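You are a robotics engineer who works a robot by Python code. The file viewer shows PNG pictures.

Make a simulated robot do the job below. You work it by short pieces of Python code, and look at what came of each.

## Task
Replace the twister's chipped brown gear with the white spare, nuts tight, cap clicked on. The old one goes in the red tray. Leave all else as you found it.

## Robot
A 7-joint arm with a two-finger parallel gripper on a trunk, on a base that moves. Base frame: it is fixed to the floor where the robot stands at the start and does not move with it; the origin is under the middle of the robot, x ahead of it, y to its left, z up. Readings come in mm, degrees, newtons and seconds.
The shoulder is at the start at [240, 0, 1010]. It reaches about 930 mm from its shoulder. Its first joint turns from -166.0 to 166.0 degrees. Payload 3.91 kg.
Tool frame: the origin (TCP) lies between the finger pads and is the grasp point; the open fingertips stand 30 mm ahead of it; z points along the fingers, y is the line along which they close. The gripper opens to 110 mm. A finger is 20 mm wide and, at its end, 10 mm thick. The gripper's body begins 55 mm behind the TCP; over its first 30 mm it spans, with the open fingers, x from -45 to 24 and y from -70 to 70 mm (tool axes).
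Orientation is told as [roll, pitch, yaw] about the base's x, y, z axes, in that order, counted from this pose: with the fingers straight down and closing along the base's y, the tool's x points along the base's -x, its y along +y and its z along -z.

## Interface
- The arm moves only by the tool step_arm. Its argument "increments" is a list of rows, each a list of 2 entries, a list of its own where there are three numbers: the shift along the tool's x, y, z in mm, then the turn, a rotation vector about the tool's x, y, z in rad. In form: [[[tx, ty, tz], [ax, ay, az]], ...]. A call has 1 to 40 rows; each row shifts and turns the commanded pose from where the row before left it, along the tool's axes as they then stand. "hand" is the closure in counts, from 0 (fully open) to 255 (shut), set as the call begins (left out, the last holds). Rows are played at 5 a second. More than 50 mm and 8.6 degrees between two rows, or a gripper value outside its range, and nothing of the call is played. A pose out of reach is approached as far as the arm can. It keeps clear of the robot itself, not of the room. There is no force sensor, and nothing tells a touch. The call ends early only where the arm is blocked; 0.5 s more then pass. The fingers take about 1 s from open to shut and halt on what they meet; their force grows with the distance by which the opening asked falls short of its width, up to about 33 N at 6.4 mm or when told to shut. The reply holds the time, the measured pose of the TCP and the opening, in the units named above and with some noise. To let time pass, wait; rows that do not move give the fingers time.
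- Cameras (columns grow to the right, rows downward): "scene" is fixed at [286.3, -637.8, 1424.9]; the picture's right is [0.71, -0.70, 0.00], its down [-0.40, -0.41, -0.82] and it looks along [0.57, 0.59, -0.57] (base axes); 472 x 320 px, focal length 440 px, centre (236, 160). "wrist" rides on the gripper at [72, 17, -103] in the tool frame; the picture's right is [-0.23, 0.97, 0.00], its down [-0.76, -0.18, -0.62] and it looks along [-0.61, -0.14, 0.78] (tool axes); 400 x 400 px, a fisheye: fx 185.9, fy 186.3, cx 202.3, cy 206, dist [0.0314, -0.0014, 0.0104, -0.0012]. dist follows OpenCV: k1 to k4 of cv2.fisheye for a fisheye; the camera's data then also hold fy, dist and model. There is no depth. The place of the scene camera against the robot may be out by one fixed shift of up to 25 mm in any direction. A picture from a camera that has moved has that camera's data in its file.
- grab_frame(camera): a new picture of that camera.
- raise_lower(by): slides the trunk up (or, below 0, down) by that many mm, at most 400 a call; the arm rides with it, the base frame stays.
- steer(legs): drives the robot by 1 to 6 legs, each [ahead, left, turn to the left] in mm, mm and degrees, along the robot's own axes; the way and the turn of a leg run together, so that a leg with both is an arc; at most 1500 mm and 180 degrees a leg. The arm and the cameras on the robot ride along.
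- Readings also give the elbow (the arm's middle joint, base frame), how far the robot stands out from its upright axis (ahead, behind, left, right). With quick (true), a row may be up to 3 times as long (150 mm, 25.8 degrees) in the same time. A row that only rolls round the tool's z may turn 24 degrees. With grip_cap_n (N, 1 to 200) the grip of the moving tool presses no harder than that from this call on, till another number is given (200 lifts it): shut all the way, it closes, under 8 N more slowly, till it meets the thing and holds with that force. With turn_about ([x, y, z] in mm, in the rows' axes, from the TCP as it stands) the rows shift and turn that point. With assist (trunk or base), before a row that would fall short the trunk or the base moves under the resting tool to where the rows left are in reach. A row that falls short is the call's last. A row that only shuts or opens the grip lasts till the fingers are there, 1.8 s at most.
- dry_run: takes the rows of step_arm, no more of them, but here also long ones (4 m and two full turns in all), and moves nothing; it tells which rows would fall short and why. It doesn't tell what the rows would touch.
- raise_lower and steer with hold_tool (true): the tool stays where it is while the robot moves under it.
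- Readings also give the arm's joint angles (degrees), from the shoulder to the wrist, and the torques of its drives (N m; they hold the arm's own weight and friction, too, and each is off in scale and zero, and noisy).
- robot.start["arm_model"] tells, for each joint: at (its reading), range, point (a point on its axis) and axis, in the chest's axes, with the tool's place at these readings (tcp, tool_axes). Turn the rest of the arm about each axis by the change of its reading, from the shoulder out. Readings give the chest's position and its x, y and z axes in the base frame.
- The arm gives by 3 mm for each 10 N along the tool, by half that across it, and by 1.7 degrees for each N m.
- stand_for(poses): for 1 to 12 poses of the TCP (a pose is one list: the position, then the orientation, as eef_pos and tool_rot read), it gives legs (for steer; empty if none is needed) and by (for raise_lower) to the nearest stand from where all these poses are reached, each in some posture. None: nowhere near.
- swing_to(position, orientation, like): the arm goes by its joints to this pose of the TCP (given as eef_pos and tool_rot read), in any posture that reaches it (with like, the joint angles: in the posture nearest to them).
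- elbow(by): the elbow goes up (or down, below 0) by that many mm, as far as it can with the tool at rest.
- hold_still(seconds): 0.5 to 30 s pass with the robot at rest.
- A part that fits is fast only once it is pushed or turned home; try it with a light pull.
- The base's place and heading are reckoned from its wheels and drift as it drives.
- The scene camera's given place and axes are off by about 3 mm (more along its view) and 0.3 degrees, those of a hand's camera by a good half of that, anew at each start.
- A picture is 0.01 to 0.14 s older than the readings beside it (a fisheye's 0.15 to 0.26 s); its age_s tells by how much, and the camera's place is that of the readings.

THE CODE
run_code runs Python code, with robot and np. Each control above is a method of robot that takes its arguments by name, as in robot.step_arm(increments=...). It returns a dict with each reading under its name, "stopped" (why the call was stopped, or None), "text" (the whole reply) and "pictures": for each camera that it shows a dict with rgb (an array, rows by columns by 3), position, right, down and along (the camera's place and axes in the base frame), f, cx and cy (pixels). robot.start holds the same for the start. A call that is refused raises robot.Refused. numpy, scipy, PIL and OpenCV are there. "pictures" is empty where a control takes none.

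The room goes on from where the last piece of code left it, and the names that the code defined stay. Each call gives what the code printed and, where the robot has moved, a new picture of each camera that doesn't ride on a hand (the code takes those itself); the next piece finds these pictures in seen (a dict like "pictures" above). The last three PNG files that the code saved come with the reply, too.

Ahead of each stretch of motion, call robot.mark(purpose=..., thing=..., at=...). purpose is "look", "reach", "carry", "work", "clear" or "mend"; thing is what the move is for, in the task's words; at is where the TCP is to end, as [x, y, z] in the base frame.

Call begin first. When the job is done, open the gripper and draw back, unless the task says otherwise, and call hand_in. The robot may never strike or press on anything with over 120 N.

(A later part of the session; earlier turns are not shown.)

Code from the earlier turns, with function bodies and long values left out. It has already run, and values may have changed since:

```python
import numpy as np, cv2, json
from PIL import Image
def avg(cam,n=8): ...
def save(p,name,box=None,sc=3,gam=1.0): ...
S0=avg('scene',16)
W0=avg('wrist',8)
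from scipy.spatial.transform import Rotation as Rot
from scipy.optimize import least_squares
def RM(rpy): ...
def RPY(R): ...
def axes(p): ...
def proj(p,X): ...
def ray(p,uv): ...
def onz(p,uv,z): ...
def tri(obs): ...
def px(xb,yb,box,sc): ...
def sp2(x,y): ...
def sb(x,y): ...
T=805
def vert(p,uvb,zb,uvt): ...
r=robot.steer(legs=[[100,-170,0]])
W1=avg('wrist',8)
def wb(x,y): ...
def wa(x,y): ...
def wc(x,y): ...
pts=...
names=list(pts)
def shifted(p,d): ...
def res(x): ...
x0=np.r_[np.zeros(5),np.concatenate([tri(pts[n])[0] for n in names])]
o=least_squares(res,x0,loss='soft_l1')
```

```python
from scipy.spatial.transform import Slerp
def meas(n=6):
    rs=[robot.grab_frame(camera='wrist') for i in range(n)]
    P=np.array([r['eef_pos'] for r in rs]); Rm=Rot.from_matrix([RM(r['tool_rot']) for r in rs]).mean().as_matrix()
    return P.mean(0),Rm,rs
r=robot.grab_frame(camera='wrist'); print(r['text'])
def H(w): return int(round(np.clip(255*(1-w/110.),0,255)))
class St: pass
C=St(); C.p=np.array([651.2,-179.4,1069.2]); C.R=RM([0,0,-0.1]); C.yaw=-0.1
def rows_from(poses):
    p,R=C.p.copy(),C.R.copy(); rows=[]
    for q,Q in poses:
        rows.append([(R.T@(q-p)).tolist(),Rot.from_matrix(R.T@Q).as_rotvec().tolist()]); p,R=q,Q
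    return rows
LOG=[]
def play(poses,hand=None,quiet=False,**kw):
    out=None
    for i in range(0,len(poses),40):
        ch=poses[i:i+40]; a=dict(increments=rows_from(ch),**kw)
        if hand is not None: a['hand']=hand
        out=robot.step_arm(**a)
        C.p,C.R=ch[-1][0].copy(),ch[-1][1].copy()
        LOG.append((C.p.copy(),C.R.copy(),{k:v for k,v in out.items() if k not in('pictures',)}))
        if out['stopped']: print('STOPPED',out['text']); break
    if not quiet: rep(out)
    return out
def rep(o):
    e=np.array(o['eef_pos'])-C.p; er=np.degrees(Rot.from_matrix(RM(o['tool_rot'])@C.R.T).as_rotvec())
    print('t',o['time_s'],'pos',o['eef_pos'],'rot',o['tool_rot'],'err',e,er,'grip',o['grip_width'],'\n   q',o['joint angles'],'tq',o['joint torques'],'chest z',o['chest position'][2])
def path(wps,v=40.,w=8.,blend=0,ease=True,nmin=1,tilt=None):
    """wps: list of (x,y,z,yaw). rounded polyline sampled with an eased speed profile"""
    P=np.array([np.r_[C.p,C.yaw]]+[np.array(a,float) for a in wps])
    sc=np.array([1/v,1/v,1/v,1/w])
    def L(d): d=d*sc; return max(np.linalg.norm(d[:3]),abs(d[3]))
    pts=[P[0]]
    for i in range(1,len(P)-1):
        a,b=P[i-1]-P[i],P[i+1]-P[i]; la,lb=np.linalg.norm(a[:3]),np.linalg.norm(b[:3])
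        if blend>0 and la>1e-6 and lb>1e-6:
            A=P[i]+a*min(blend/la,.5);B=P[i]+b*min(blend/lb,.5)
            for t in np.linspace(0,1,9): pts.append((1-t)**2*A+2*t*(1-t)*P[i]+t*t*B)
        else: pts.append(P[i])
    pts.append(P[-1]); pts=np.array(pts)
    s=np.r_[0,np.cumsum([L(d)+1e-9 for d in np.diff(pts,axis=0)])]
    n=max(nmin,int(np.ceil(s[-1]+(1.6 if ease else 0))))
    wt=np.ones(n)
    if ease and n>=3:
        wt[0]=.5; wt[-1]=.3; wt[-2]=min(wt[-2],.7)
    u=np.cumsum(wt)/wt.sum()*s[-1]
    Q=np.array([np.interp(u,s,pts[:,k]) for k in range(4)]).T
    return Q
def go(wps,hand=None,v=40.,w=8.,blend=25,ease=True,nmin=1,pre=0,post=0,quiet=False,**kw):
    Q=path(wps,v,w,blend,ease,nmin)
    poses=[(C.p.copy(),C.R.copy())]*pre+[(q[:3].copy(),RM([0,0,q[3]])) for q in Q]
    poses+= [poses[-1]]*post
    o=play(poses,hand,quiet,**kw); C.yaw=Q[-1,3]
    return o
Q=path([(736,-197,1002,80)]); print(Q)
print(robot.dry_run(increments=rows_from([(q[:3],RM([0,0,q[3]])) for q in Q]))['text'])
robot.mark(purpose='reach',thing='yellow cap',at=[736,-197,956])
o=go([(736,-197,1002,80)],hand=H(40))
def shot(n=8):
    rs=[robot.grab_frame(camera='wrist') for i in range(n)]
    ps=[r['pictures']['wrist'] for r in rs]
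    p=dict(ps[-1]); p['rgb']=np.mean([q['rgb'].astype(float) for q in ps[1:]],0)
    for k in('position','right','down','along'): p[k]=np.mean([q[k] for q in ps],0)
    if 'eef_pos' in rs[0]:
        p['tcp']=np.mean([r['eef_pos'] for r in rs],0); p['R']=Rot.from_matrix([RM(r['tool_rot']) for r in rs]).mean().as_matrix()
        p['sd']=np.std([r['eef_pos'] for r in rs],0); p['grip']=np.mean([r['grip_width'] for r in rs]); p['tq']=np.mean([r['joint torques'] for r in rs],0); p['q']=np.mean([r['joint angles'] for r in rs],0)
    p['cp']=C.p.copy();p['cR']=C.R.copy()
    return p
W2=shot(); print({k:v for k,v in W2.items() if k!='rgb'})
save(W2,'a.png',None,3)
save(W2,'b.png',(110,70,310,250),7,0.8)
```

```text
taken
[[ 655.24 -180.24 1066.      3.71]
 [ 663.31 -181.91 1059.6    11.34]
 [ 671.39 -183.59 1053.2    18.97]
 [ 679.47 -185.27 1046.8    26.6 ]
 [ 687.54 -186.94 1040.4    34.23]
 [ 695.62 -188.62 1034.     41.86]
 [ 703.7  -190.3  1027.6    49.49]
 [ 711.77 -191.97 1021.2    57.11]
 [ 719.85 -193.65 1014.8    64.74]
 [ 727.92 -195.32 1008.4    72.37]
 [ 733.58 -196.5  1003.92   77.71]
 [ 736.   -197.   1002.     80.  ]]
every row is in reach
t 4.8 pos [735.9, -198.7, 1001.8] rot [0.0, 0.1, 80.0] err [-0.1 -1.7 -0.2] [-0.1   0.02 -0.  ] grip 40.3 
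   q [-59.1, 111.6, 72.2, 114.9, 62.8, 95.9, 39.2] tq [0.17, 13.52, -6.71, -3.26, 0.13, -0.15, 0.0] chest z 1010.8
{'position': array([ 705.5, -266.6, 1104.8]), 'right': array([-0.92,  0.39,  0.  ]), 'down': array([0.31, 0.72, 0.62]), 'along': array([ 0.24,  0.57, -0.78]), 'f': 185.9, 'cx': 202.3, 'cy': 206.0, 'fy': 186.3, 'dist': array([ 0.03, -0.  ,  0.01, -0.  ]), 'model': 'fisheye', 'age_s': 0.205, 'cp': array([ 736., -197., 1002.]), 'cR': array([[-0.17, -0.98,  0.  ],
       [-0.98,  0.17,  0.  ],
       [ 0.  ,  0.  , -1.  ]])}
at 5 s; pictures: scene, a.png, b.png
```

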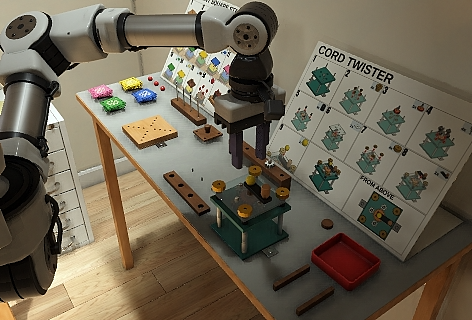

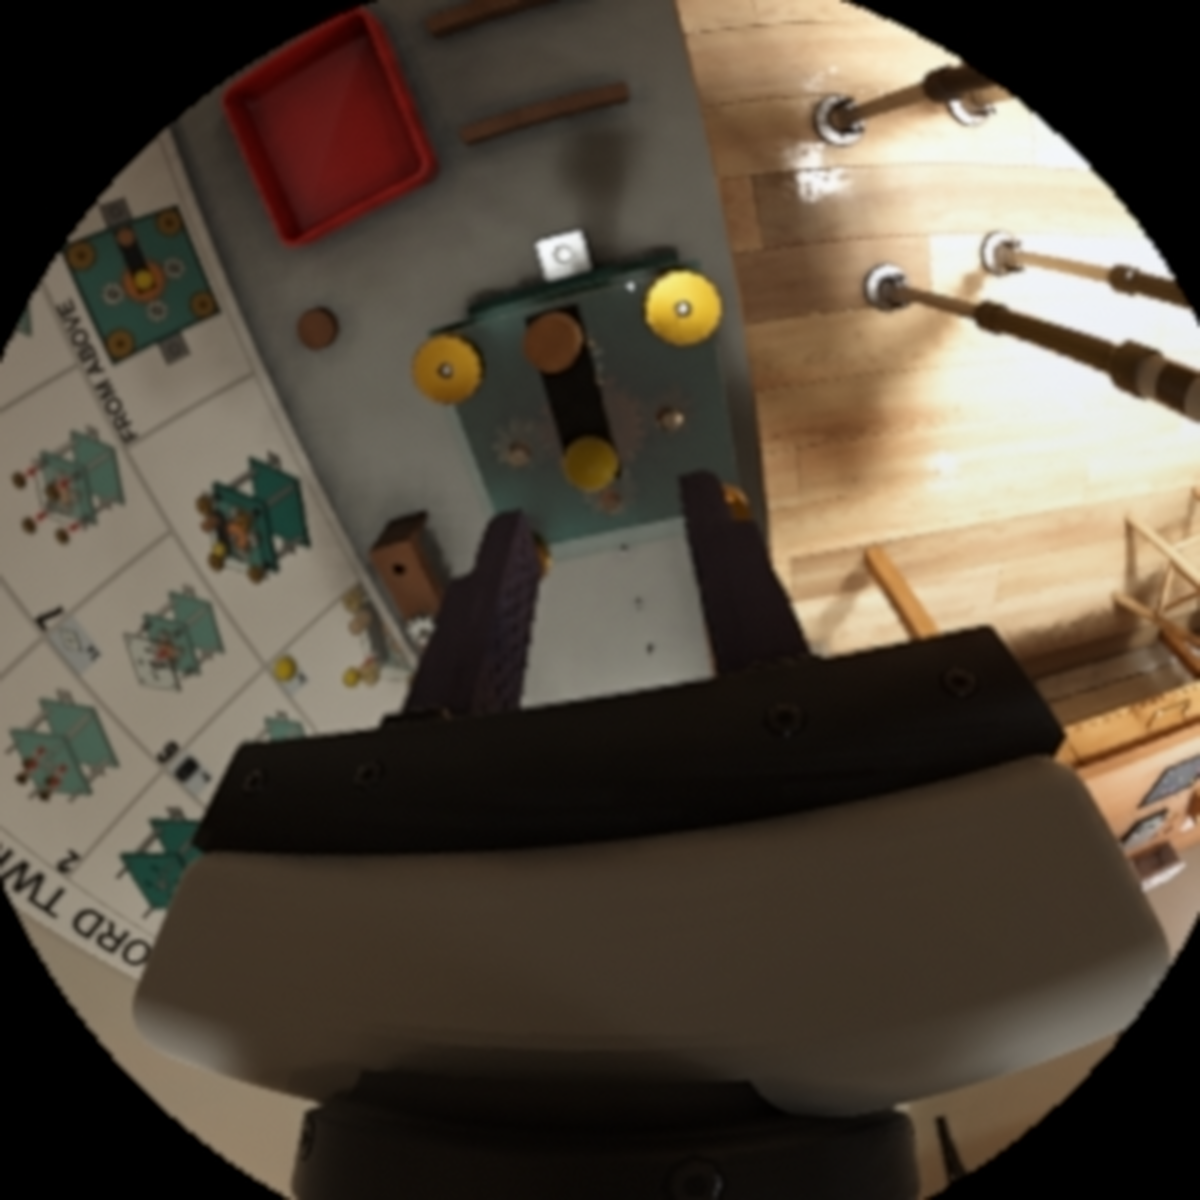

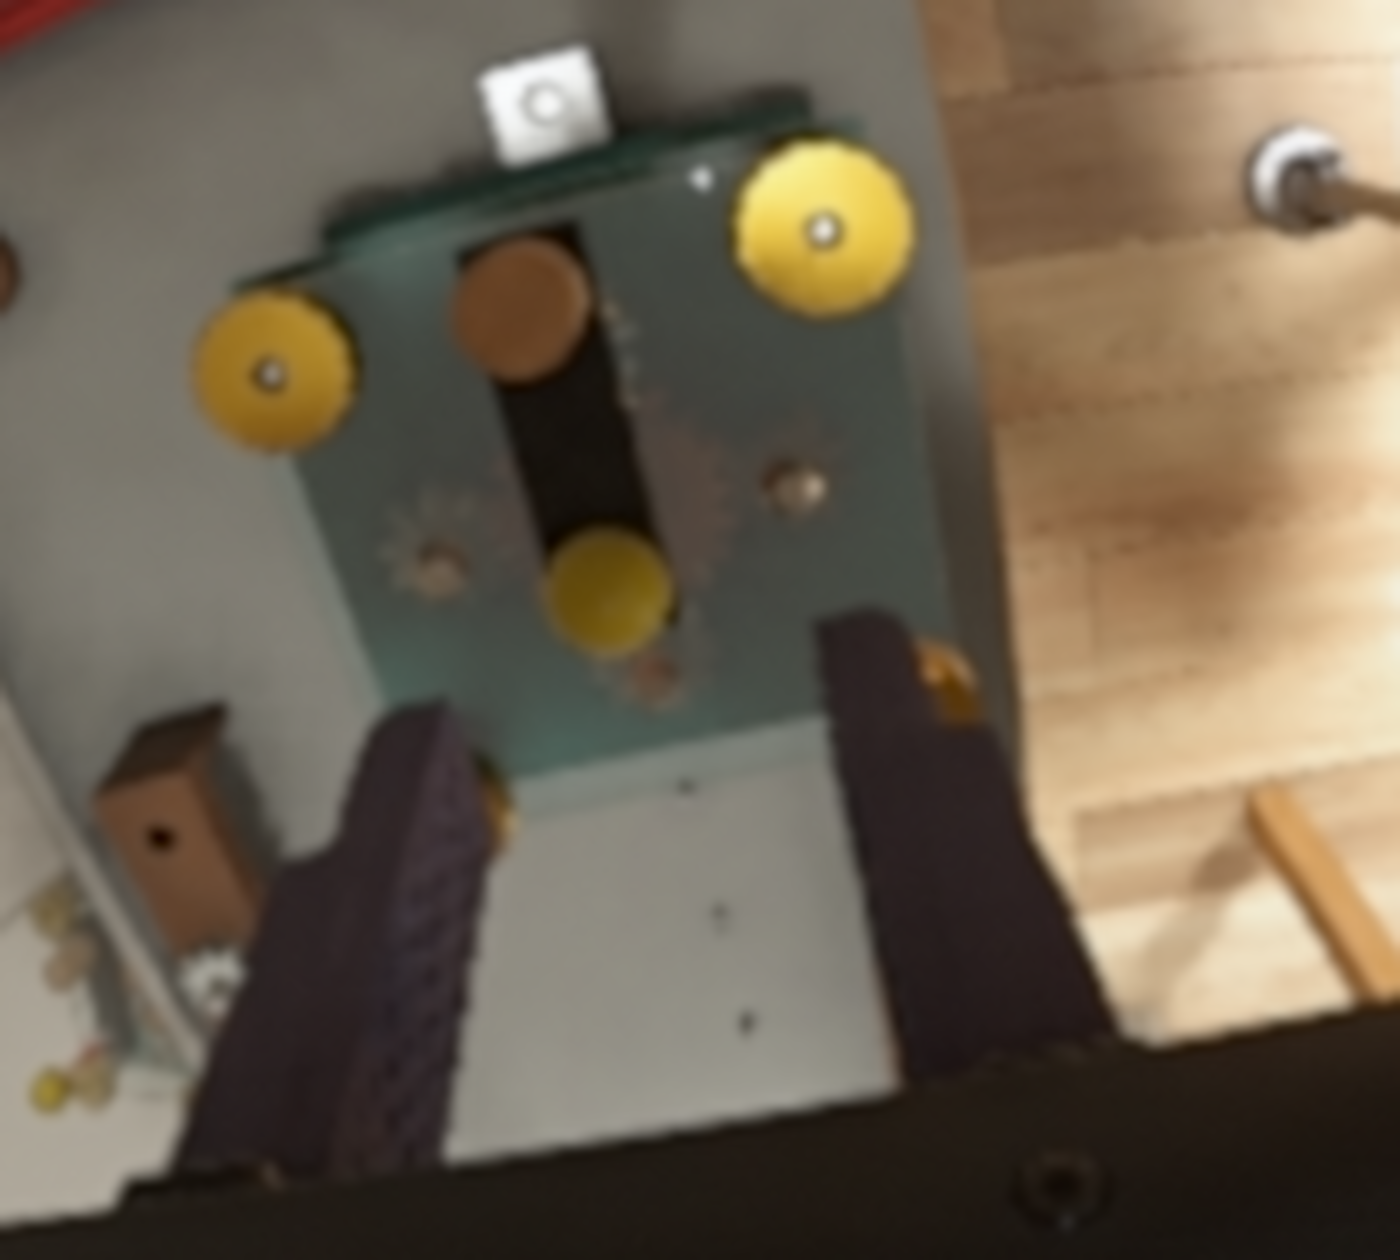

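```python
np.set_printoptions(precision=4)
for i in range(4):
    r=robot.grab_frame(camera='wrist'); p=r['pictures']['wrist']; print(list(r.keys()),p['position'],p['right'],p['along'],p['age_s'])
for Wx,tp,rp in[(W0,[554.6,-11.5,1069.3],[0,0,0]),(W1,[651.2,-179.4,1069.2],[0,0,-.1]),(W2,[735.9,-198.7,1001.8],[0,.1,80])]:
    R=RM(rp); print(R.T@(Wx['position']-tp),(axes(Wx)@R).ravel())
np.set_printoptions(precision=2)
print({k:v for k,v in LOG[-1][2].items()})
save(W2,'a.png',(130,70,250,180),11,0.6)
save(W2,'b.png',(60,0,230,130),8,0.7)
```

```text
['stopped', 'text', 'taken', 'pictures'] [ 705.5 -266.6 1104.8] [-0.9192  0.3937  0.0028] [ 0.2426  0.572  -0.7835] 0.205
['stopped', 'text', 'taken', 'pictures'] [ 705.5 -266.6 1104.8] [-0.9192  0.3937  0.0028] [ 0.2426  0.572  -0.7835] 0.205
['stopped', 'text', 'taken', 'pictures'] [ 705.5 -266.6 1104.8] [-0.9192  0.3937  0.0028] [ 0.2426  0.572  -0.7835] 0.205
['stopped', 'text', 'taken', 'pictures'] [ 705.5 -266.6 1104.8] [-0.9192  0.3937  0.0028] [ 0.2426  0.572  -0.7835] 0.205
[  72.7   17.1 -102.4] [-0.2262  0.9741 -0.0005 -0.7622 -0.1774 -0.6226 -0.6065 -0.1404  0.7826]
[  73.1287   16.3724 -103.6   ] [-0.2268  0.9739 -0.0004 -0.7615 -0.1776 -0.6234 -0.6072 -0.1411  0.7819]
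[  72.327    18.1474 -102.8739] [-0.2281  0.9736 -0.0032 -0.7614 -0.1804 -0.6227 -0.6068 -0.1396  0.7825]
{'stopped': None, 'text': "time_s: 4.8\neef_pos: [735.9, -198.7, 1001.8]\ntool_rot: [0.0, 0.1, 80.0]\ngrip_width: 40.3\njoint angles: [-59.1, 111.6, 72.2, 114.9, 62.8, 95.9, 39.2]\njoint torques: [0.17, 13.52, -6.71, -3.26, 0.13, -0.15, 0.0]\nelbow: [534.5, 94.4, 1156.4]\njoints allow a turn about the tool's z of: [140.0, -210.0]\ntrunk travel left (down, up): [-525.0, 157.0]\nrobot x, y, heading: [93.1, -171.5, 0.1]\nstands out: [700.0, 340.0, 340.0, 340.0]\nchest position: [236.0, -168.3, 1010.8]\nchest axes: [[1.0, -0.0016, 0.0001], [0.0016, 1.0, 0.0], [-0.0001, 0.0, 1.0]]", 'time_s': 4.8, 'eef_pos': [735.9, -198.7, 1001.8], 'tool_rot': [0.0, 0.1, 80.0], 'grip_width': 40.3, 'joint angles': [-59.1, 111.6, 72.2, 114.9, 62.8, 95.9, 39.2], 'joint torques': [0.17, 13.52, -6.71, -3.26, 0.13, -0.15, 0.0], 'elbow': [534.5, 94.4, 1156.4], "joints allow a turn about the tool's z of": [140.0, -210.0], 'trunk travel left (down, up)': [-525.0, 157.0], 'robot x, y, heading': [93.1, -171.5, 0.1], 'stands out': [700.0, 340.0, 340.0, 340.0], 'chest position': [236.0, -168.3, 1010.8], 'chest axes': [[1.0, -0.0016, 0.0001], [0.0016, 1.0, 0.0], [-0.0001, 0.0, 1.0]]}
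at 5 s; pictures: a.png, b.png
```

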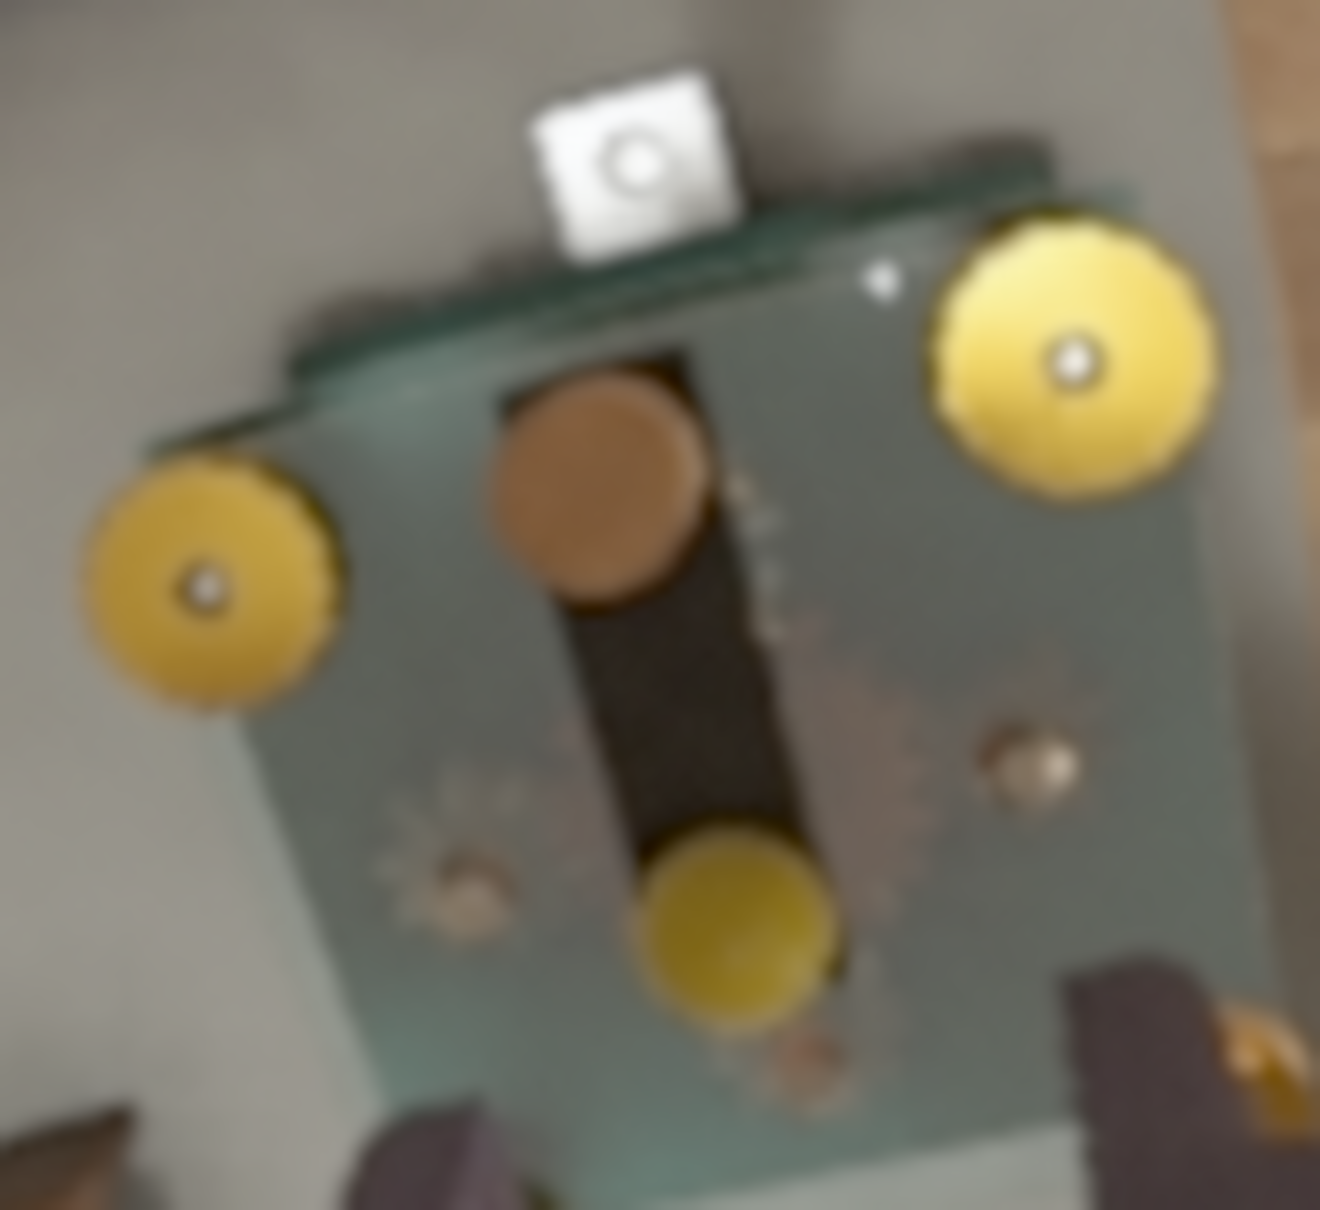

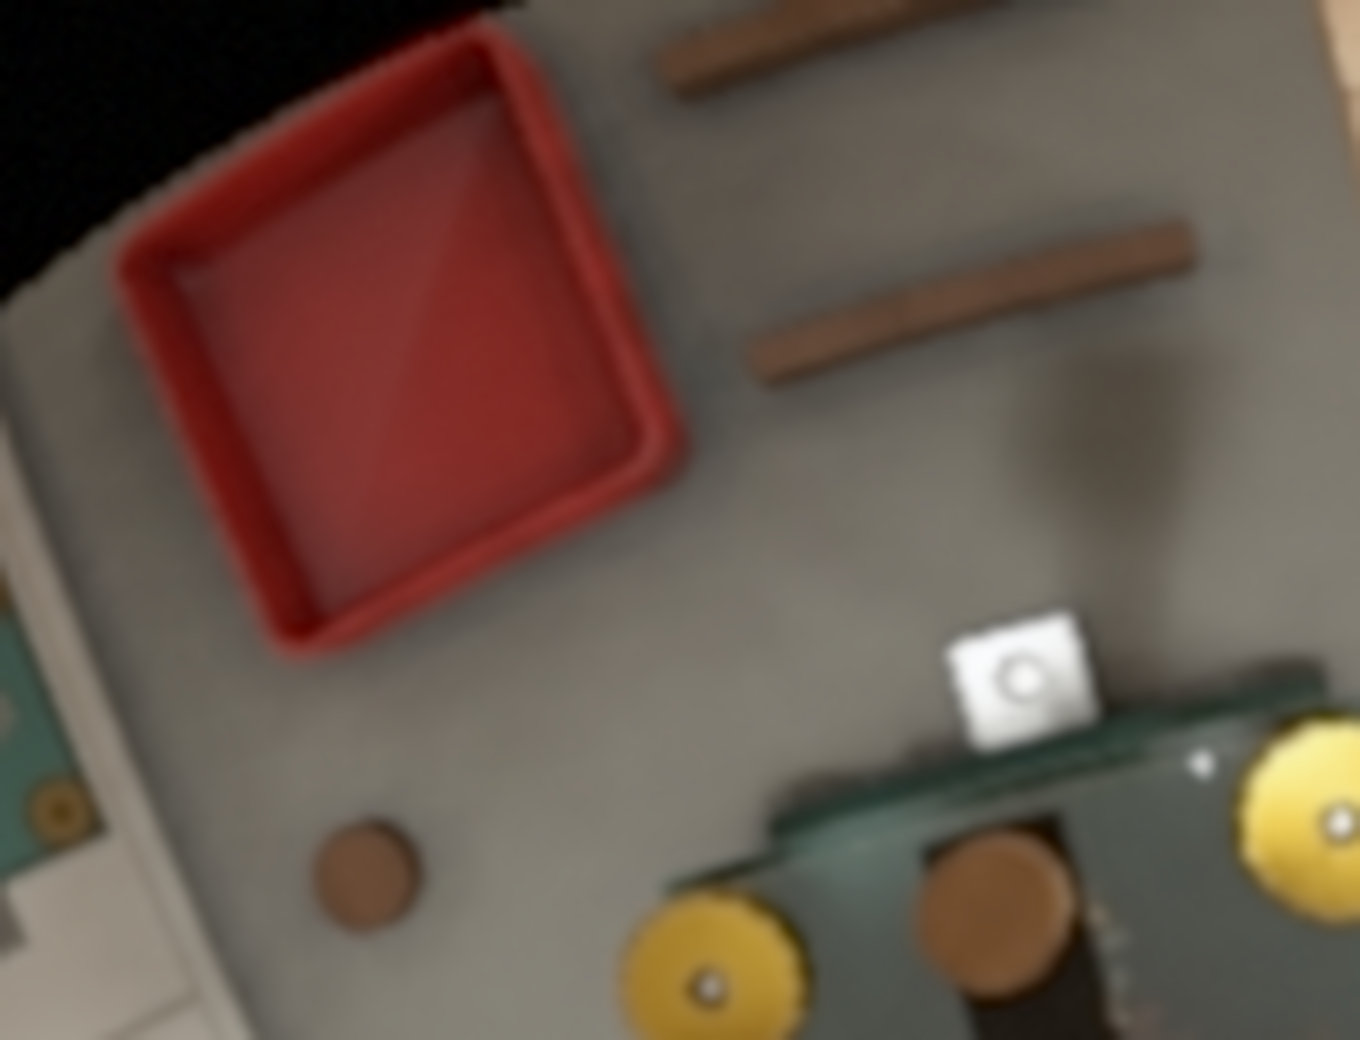

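```python
def w2a(x,y): return px(x,y,(130,70),11)
def w2b(x,y): return px(x,y,(60,0),8)
def w2c(x,y): return px(x,y,(110,70),7)
pts['C'].append((W2,w2a(208,586))); pts['D'].append((W2,w2a(1074,360)))
pts['cap'].append((W2,w2a(735,928))); pts['knob'].append((W2,w2a(597,488)))
pts['r5'].append((W2,w2c(161,838))); pts['disc']=[(S0,sp2(1063,615)),(W2,w2b(364,878))]
pts['gtopN'].append((W2,w2a(1033,768))); pts['gtopL'].append((W2,w2a(812,1062)))
pts['baseD'].append((W2,w2a(1050,140))); pts['topD'].append((W2,w2a(1135,187)))
pts['screw']=[(S0,sb(845,1226)),(W2,w2a(637,163))]
pts['topC']=[(S0,sb(1092,680)),(W2,w2a(143,447))]
pts['rail1a']=[(S0,sp2(747,990)),(W1,wb(233,122)),(W2,w2b(1195,243))]
pts['rail1b']=[(S0,sp2(952,870)),(W1,wb(292,418)),(W2,w2b(755,366))]
pts['rail2b']=[(S0,sp2(1097,1002)),(W1,wb(85,438)),(W2,w2b(665,72))]
pts['rail2a']=[(S0,sp2(886,1140)),(W1,wb(12,155))]
pts['pin1']=[(W0,wc(910,267)),(W1,wb(1297,275)),(W2,w2c(685,787))]
pts['pin2']=[(W0,wc(1025,263)),(S0,sp2(312,354)),(W2,w2c(719,913))]
pts['pin3']=[(W0,wc(1145,255)),(S0,sp2(255,300)),(W2,w2c(747,1022))]
# nominal camera in tool
TC=np.array([72.5,17.2,-103.]); AC=axes(W0)@RM([0,0,0])
def toolpose(p):
    R=axes(p).T@AC; return p['position']-R@TC,R
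def corr(p,he):
    t,R=toolpose(p); q=dict(p); q['position']=p['position']+R@he[:3]
    A=axes(p)@Rot.from_rotvec(R@he[3:6]).as_matrix().T; q['right'],q['down'],q['along']=A; return q
def corrS(p,x):
    q=dict(p); q['position']=p['position']+x[:3]; A=axes(p)@Rot.from_rotvec(x[3:6]).as_matrix().T; q['right'],q['down'],q['along']=A; return q
def bundle(pts,verbose=True):
    names=list(pts)
    def res(x):
        S=corrS(S0,x[:6]); he=x[6:12]; cache={}
        out=[x[:3]/20,x[3:6]/.004,he[:3]/1.2,he[3:]/.0025,x[12:14]/3,[x[14]/.003]]
        for i,n in enumerate(names):
            for p,uv in pts[n]:
                if id(p) not in cache:
                    if p.get('model')!='fisheye': q=S
                    else:
                        q=corr(p,he)
                        if p is W0: q=corrS(q,np.r_[x[12:14],0,0,0,x[14]])
                    cache[id(p)]=q
                out.append((proj(cache[id(p)],x[15+3*i:18+3*i])[0]-uv)/0.35)
        return np.concatenate(out)
    x0=np.r_[np.zeros(15),np.concatenate([tri(pts[n])[0] for n in names])]
    o=least_squares(res,x0,loss='soft_l1',x_scale='jac')
    cov=np.linalg.inv(o.jac.T@o.jac); sd=np.sqrt(np.diag(cov))
    X={n:o.x[15+3*i:18+3*i] for i,n in enumerate(names)}
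    if verbose:
        print('scene',o.x[:3],np.degrees(o.x[3:6]),'he',o.x[6:9],np.degrees(o.x[9:12]),'sd',sd[6:9],'rms',np.std(o.fun))
        k=15
        for i,n in enumerate(names):
            m=2*len(pts[n]); print(n,X[n],sd[15+3*i:18+3*i],np.round(o.fun[k:k+m]*.35,1)); k+=m
    return o.x[:6],o.x[6:12],X
SX,HE,X=bundle(pts)
print(toolpose(W2)[0],RPY(toolpose(W2)[1]))
```

```text
scene [-23.52  -1.54  -4.88] [-0.24 -0.29 -0.3 ] he [ 0.19 -1.09 -0.02] [ 0.16 -0.03 -0.05] sd [1.03 0.74 1.2 ] rms 3.7255886754219745
h1 [739.26  49.97 801.62] [1.54 2.2  4.14] [-0.3 -0.1  0.2  0.1 -0.7  0. ]
h2 [731.38   6.12 802.04] [1.29 1.72 3.94] [ 0.1 -0.2  0.1 -0.1 -0.1 -0.1]
h3 [723.75 -37.12 801.68] [1.11 1.34 3.79] [-0.1 -0.   0.1 -0.  -0.1  0.1]
h4 [716.42 -80.22 801.81] [0.98 1.01 3.69] [ 0.1 -0.1  0.1  0.  -0.1 -0.1]
A [ 707.01 -149.98  904.7 ] [0.78 0.57 2.74] [-0.1  0.3 -0.1  0.2  0.1  0.1]
B [ 792.05 -164.35  905.01] [1.39 0.73 2.8 ] [-0.  0. -0.  0.]
C [ 776.86 -248.91  905.57] [1.03 0.91 2.8 ] [ 0.  -0.2  0.4 -0.1 -0.  -0.2]
D [ 692.03 -234.65  905.59] [0.49 0.73 2.5 ] [0.1 0.1 0.  0.1 0.1 0. ]
cap [ 741.35 -200.01  924.28] [0.58 0.55 2.44] [-0.1 -0.3 -0.  -0.3 -0.1 -0.1]
knob [ 733.04 -244.75  938.15] [0.57 0.8  2.36] [ 0.  -0.  -0.2 -0.1 -0.   0.1]
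r5 [ 892.13 -154.66  833.46] [2.96 1.33 4.25] [-0.3 -0.4  0.3 -0.2 -0.6 -0.8]
r3 [907.58 -68.37 832.54] [3.39 1.81 4.41] [ 0.1 -0.2 -0.  -0.3]
gtopN [ 710.36 -194.41  895.53] [0.48 0.58 2.64] [-0.1 -0.4  0.1 -0.2 -0.1 -0.3]
gtopL [ 745.73 -170.22  894.74] [0.62 0.57 2.66] [ 0.   0.  -0.2 -0.1 -0.   0.1]
disc [ 871.73 -298.08  797.61] [2.17 1.48 3.97] [-0.1  0.1 -0.1 -0. ]
baseA [ 696.2  -135.04  794.88] [0.85 0.76 3.67] [ 0.  -0.  -0.2 -0.2  0.1  0.1]
baseD [ 676.52 -246.77  797.37] [0.82 1.52 3.62] [ 0.4 -0.  -0.6 -0.3  0.   1.1]
topA [ 697.47 -135.01  868.84] [0.87 0.75 3.07] [ 0. -0.  0. -0.]
topD [ 676.87 -244.97  873.47] [0.64 0.85 2.92] [-0.2  0.3 -0.1  0.9  0.1  0.1]
screw [ 730.55 -267.45  792.1 ] [0.74 1.15 3.62] [-0.1  0.  -0.1 -0. ]
topC [ 788.26 -263.48  869.88] [1.13 1.06 3.07] [ 0. -0.  0.  0.]
rail1a [ 668.14 -331.25  804.71] [0.82 1.65 3.37] [-0.2  0.1 -0.2  0.4  0.   0.1]
rail1b [ 748.   -344.91  804.31] [0.94 1.84 3.47] [ 0.  -0.   1.2 -0.   0.  -0.3]
rail2b [ 737.63 -405.27  804.91] [0.95 2.39 3.37] [ 0.1 -0.   0.8  0.1  0.1 -0.2]
rail2a [ 658.13 -391.02  802.86] [1.05 2.13 3.69] [-0.1  0.1 -0.   0.2]
pin1 [770.41 -89.91 795.76] [0.9  0.98 3.58] [-0.2 -0.2  0.  -0.  -0.1  0.2]
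pin2 [775.97 -46.68 799.83] [1.68 1.5  3.99] [0.  0.1 8.8 8.6 0.5 0.7]
pin3 [783.12  -2.74 798.72] [2.   1.77 4.02] [0.1 0.1 7.9 8.3 0.6 0.5]
[ 734.88 -198.3  1001.69] [ 0.15  0.06 79.89]
at 5 s; pictures: none, as the robot has not moved
```

```python
pts['pin2']=[(W0,wc(1025,263)),(W2,w2c(719,913))]
pts['pin3']=[(W0,wc(1145,255)),(S0,sp2(312,354)),(W2,w2c(747,1022))]
pts['pin4']=[(W0,wc(1260,252)),(S0,sp2(255,300)),(W1,wa(917,484))]
for k in['baseD','topD','rail1a','rail1b','rail2a','rail2b']: pass
SX,HE,X=bundle(pts)
S2=avg('scene',12)
save(S2,'a.png',(200,110,310,230),11,0.7)
```

```text
scene [-22.11  -4.92  -8.37] [ 0.12 -0.4  -0.11] he [-0.44 -0.85 -0.03] [ 0.18  0.02 -0.02] sd [1.04 0.68 1.2 ] rms 0.6707336943117724
h1 [737.06  47.71 806.89] [1.34 2.1  3.72] [-0.1 -0.1  0.2  0.1 -0.4 -0.1]
h2 [729.58   4.31 806.64] [1.23 1.61 3.62] [ 0.3 -0.1  0.  -0.1  0.1 -0.2]
h3 [722.22 -38.36 805.89] [0.99 1.27 3.52] [ 0.1 -0.1  0.  -0.  -0.  -0.1]
h4 [715.17 -80.99 805.57] [0.96 0.96 3.49] [ 0.2 -0.1  0.1  0.  -0.  -0.2]
A [ 706.35 -150.15  906.83] [0.74 0.53 2.64] [-0.2  0.2 -0.   0.1  0.   0.1]
B [ 790.89 -164.35  907.07] [1.36 0.71 2.73] [-0.1  0.1 -0.   0.1]
C [ 776.35 -248.54  906.83] [0.99 0.9  2.74] [-0.  -0.1  0.4 -0.  -0.  -0.2]
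D [ 692.03 -234.31  906.54] [0.47 0.73 2.48] [0.1 0.1 0.  0.1 0.1 0. ]
cap [ 741.08 -199.86  925.35] [0.57 0.54 2.41] [-0.  -0.2 -0.  -0.2 -0.1 -0. ]
knob [ 732.85 -244.38  939.04] [0.55 0.8  2.34] [-0.   0.  -0.2 -0.1 -0.   0.1]
r5 [ 889.89 -154.89  836.58] [2.54 1.22 3.78] [-0.3 -0.2  0.2 -0.1 -0.3 -0.6]
r3 [903.46 -69.93 837.62] [2.93 1.68 3.86] [ 0.1 -0.1 -0.  -0.1]
gtopN [ 710.27 -194.23  896.6 ] [0.45 0.55 2.59] [-0.1 -0.3  0.1 -0.1 -0.1 -0.2]
gtopL [ 745.4  -170.2   896.13] [0.62 0.6  2.64] [ 0.1  0.2 -0.2 -0.   0.1  0.3]
disc [ 870.   -297.43  800.64] [2.02 1.43 3.78] [-0.1  0.  -0.1  0. ]
baseA [ 695.37 -135.3   798.08] [0.79 0.71 3.52] [ 0.1 -0.1 -0.1 -0.3  0.1  0.1]
baseD [ 676.65 -246.21  798.88] [0.77 1.43 3.53] [ 0.5  0.  -0.5 -0.2  0.1  1.2]
topA [ 696.92 -135.15  871.03] [0.85 0.73 2.99] [ 0.1 -0.   0.  -0.1]
topD [ 676.94 -244.59  874.56] [0.61 0.83 2.89] [-0.2  0.3 -0.1  0.9  0.1  0.1]
screw [ 730.25 -266.94  794.15] [0.69 1.12 3.52] [ 0. -0.  0.  0.]
topC [ 787.57 -263.07  871.65] [1.09 1.05 3.01] [ 0. -0.  0.  0.]
rail1a [ 668.2  -330.56  806.05] [0.76 1.62 3.33] [-0.2  0.1 -0.2  0.4  0.   0.1]
rail1b [ 747.64 -344.06  805.94] [0.87 1.8  3.4 ] [ 0.1 -0.   1.2  0.1  0.1 -0.3]
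rail2b [ 737.34 -404.26  806.34] [0.87 2.34 3.31] [ 0.1 -0.   0.9  0.1  0.1 -0.2]
rail2a [ 658.18 -390.26  804.14] [0.98 2.08 3.65] [-0.1  0.1 -0.   0.2]
pin1 [769.85 -90.71 797.86] [0.85 0.94 3.47] [-0.  -0.2 -0.1  0.1 -0.   0.2]
pin2 [776.38 -48.55 800.01] [0.96 1.34 3.4 ] [-0.1 -0.1 -0.   0.1]
pin3 [783.9   -4.92 799.48] [1.06 1.62 3.41] [-0.   0.2 -0.2  0.2 -0.1  0.1]
pin4 [791.5   37.53 800.25] [1.64 1.98 3.78] [ 0.1  0.2  0.   0.  -0.  -0.2]
at 5 s; pictures: a.png
```

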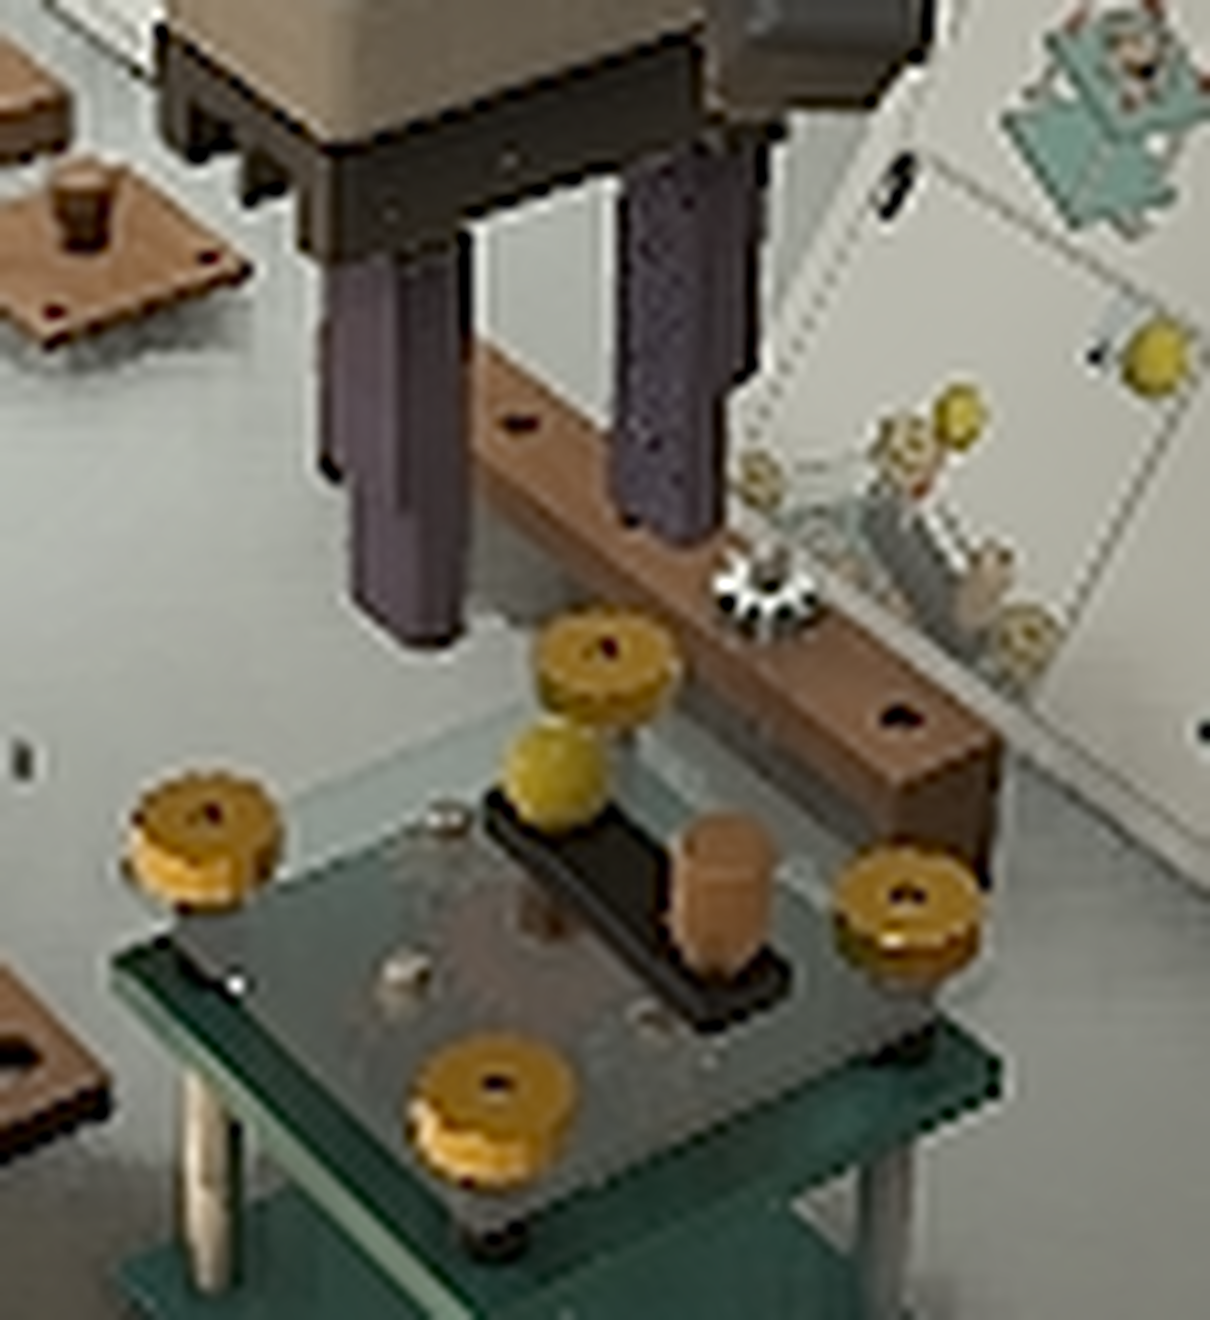

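```python
def overlay(p,q,name,box,sc,lines=(),dots=(),gam=0.7):
    im=np.asarray(p['rgb']).astype(np.float32)[box[1]:box[3],box[0]:box[2]]
    im=255*(np.clip(im,0,255)/255)**gam
    im=np.ascontiguousarray(np.clip(cv2.resize(im,None,fx=sc,fy=sc,interpolation=cv2.INTER_LANCZOS4),0,255).astype(np.uint8))
    cols=[(0,255,0),(255,0,0),(0,200,255),(255,0,255),(255,255,0)]
    for i,L in enumerate(lines):
        c=cols[0]
        if isinstance(L,tuple): L,c=L[0],cols[L[1]]
        L=np.array(L,float); LL=np.concatenate([np.linspace(L[k],L[k+1],6) for k in range(len(L)-1)])
        uv=(proj(q,LL)-box[:2])*sc-.5
        cv2.polylines(im,[np.round(uv*16).astype(np.int32)],False,c,1,cv2.LINE_AA,4)
    for d in dots:
        uv=(proj(q,d)[0]-box[:2])*sc-.5
        cv2.drawMarker(im,tuple(int(round(a)) for a in uv),(255,0,0),cv2.MARKER_CROSS,12,1)
    if name: Image.fromarray(im).save(name)
    return im
def fingers(t,R,w):
    L=[]
    for s_ in(1,-1):
        a,b=s_*w/2,s_*(w/2+10)
        L.append([t+R@v for v in np.array([[10,a,30],[-10,a,30],[-10,b,30],[10,b,30],[10,a,30]])])
        for x in(10,-10): L.append([t+R@v for v in np.array([[x,a,30],[x,a,-40]])])
        L.append([t+R@v for v in np.array([[10,b,30],[10,b,0]])])
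        L.append([t+R@v for v in np.array([[-10,b,30],[-10,b,0]])])
    return L
def circ(c,r,R=np.eye(3)):
    a=np.linspace(0,2*np.pi,33); return np.array(c)+(np.c_[r*np.cos(a),r*np.sin(a),0*a])@R.T
t,R=toolpose(W2)
overlay(S2,corrS(S0,SX),'a.png',(215,110,285,190),14,fingers(t,R,40.3))
overlay(W2,corr(W2,HE),'b.png',(130,130,280,250),9,fingers(t,R,40.3),gam=.5)
```

```text
at 5 s; pictures: a.png, b.png
```

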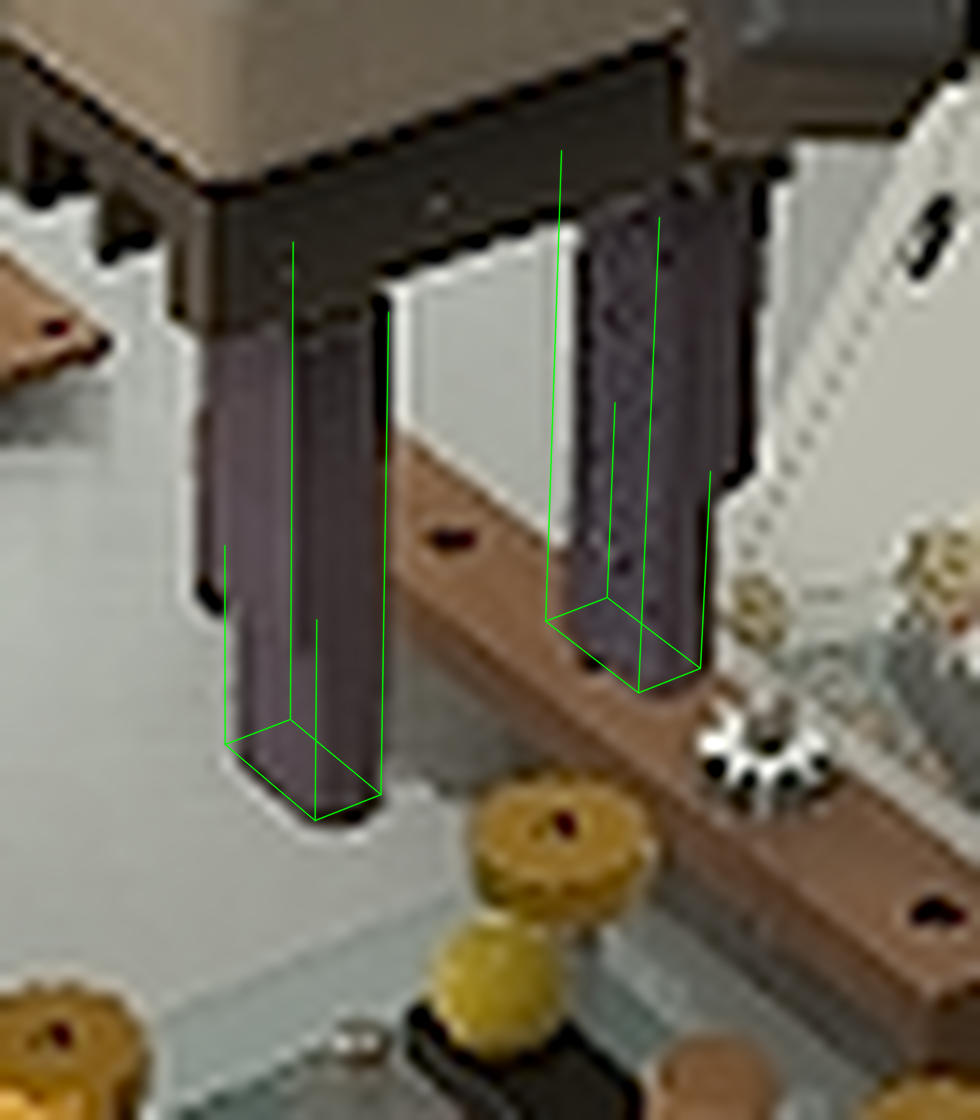

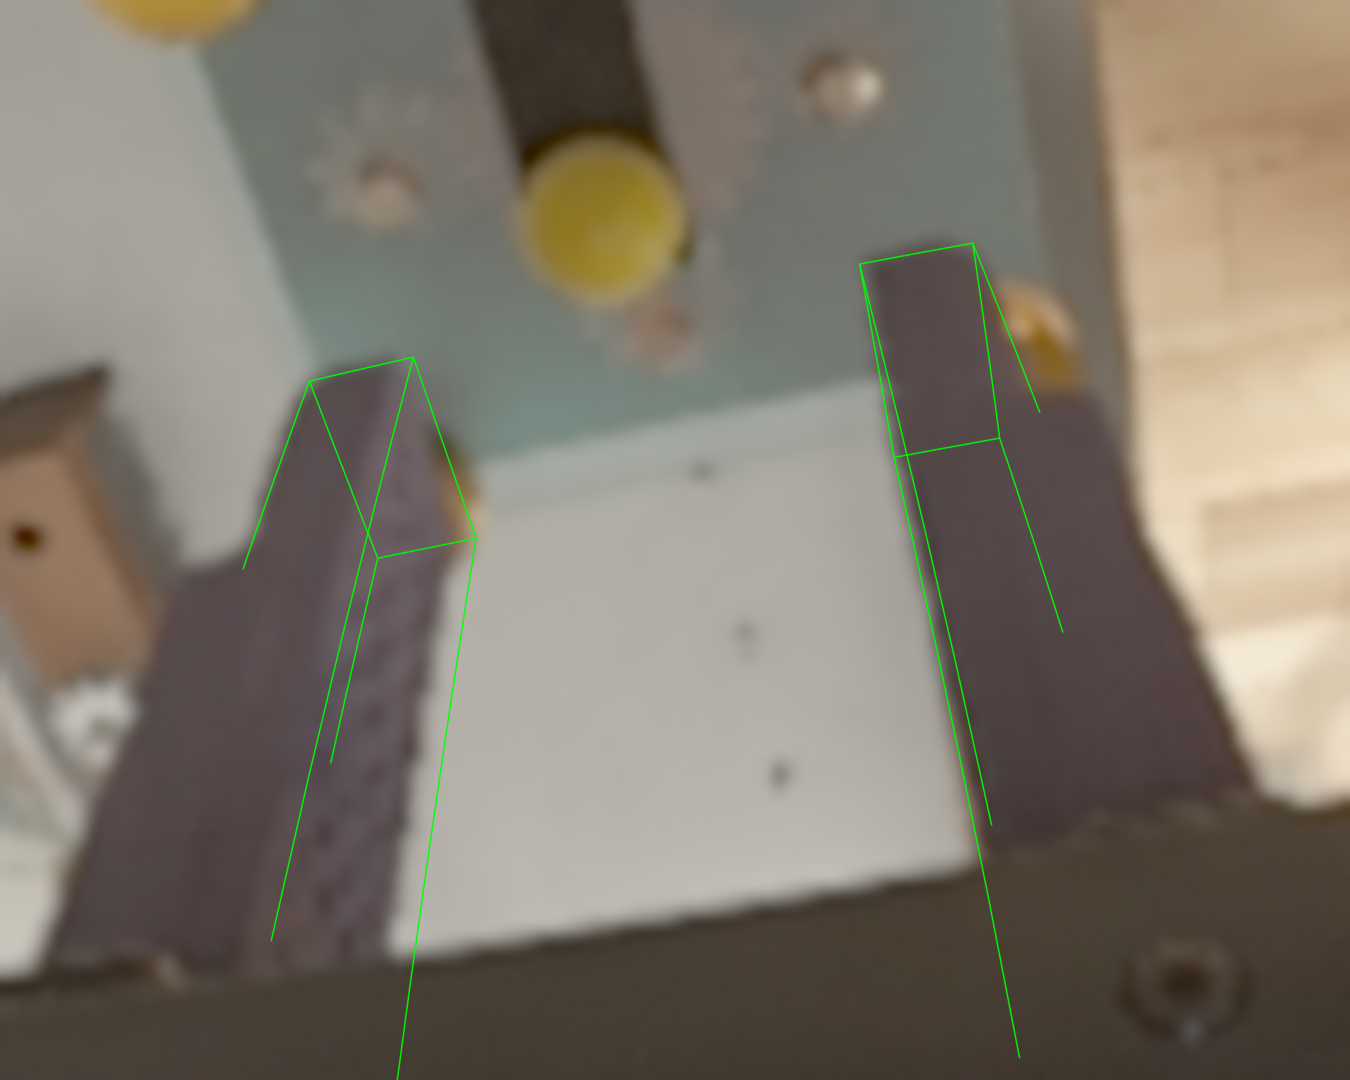

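```python
O=np.mean([X[k] for k in 'ABCD'],0); 
ang=np.degrees(np.mean([np.arctan2(*(X['B']-X['A'])[1::-1]),np.arctan2(*(X['C']-X['D'])[1::-1]),np.arctan2(*(X['A']-X['D'])[1::-1])-np.pi/2,np.arctan2(*(X['B']-X['C'])[1::-1])-np.pi/2])); print(O,ang)
def Rz(a): return Rot.from_euler('z',a,degrees=True).as_matrix()
def F(x,y,z): return np.r_[(O+Rz(ang)@np.array([x,y,0.]))[:2],z]
def Fi(P): return np.r_[(Rz(ang).T@(np.array(P)-O))[:2],P[2]]
for k in X: print(k,Fi(X[k]))
def rect(x0,x1,y0,y1,z): return [F(x0,y0,z),F(x1,y0,z),F(x1,y1,z),F(x0,y1,z),F(x0,y0,z)]
def sph(q,c,r):
    d=np.array(c)-q['position']; d/=np.linalg.norm(d); a=np.cross(d,[0,0,1.]); a/=np.linalg.norm(a); return circ(c,r,np.c_[a,np.cross(d,a),d])
def model(q):
    L=[rect(-9,9,-54,9,917),(rect(-9,9,-54,9,911),2),sph(q,X['cap'],9.5),(rect(-52,52,-52,52,895),3),(rect(-56,56,-56,56,872),4)]
    for k in'ABCD': L+=[circ(X[k],14),(circ(X[k]-[0,0,8],14),2)]
    return L
q=corrS(S0,SX); overlay(S2,q,'a.png',(205,160,295,230),14,model(q))
q=corr(W1,HE); overlay(W1,q,'b.png',(160,140,245,215),15,model(q))
q=corr(W2,HE); overlay(W2,q,'c.png',(130,80,255,195),10,model(q),gam=.5)
```

```text
[ 741.41 -199.34  906.82] -9.645787766291226
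h1 [-45.68 242.82 806.89]
h2 [-45.78 198.79 806.64]
h3 [-45.89 155.49 805.89]
h4 [-45.7  112.28 805.57]
A [-42.8   42.62 906.83]
B [ 42.93  42.78 907.07]
C [ 42.69 -42.65 906.83]
D [-42.82 -42.75 906.54]
cap [ -0.24  -0.57 925.35]
knob [ -0.89 -45.84 939.04]
r5 [138.93  68.69 836.58]
r3 [138.08 154.73 837.62]
gtopN [-31.56  -0.18 896.6 ]
gtopL [ -0.95  29.4  896.13]
disc [143.22 -75.16 800.64]
baseA [-56.12  55.42 798.08]
baseD [-55.99 -57.06 798.88]
topA [-54.61  55.83 871.03]
topD [-55.97 -55.41 874.56]
screw [  0.32 -68.52 794.15]
topC [ 56.19 -55.1  871.65]
rail1a [ -50.19 -141.63  806.05]
rail1b [  30.4  -141.63  805.94]
rail2b [  30.33 -202.7   806.34]
rail2a [ -50.06 -202.17  804.14]
pin1 [  9.84 111.85 797.86]
pin2 [  9.21 154.52 800.01]
pin3 [  9.32 198.79 799.48]
pin4 [  9.7  241.91 800.25]
at 5 s; pictures: a.png, b.png, c.png
```

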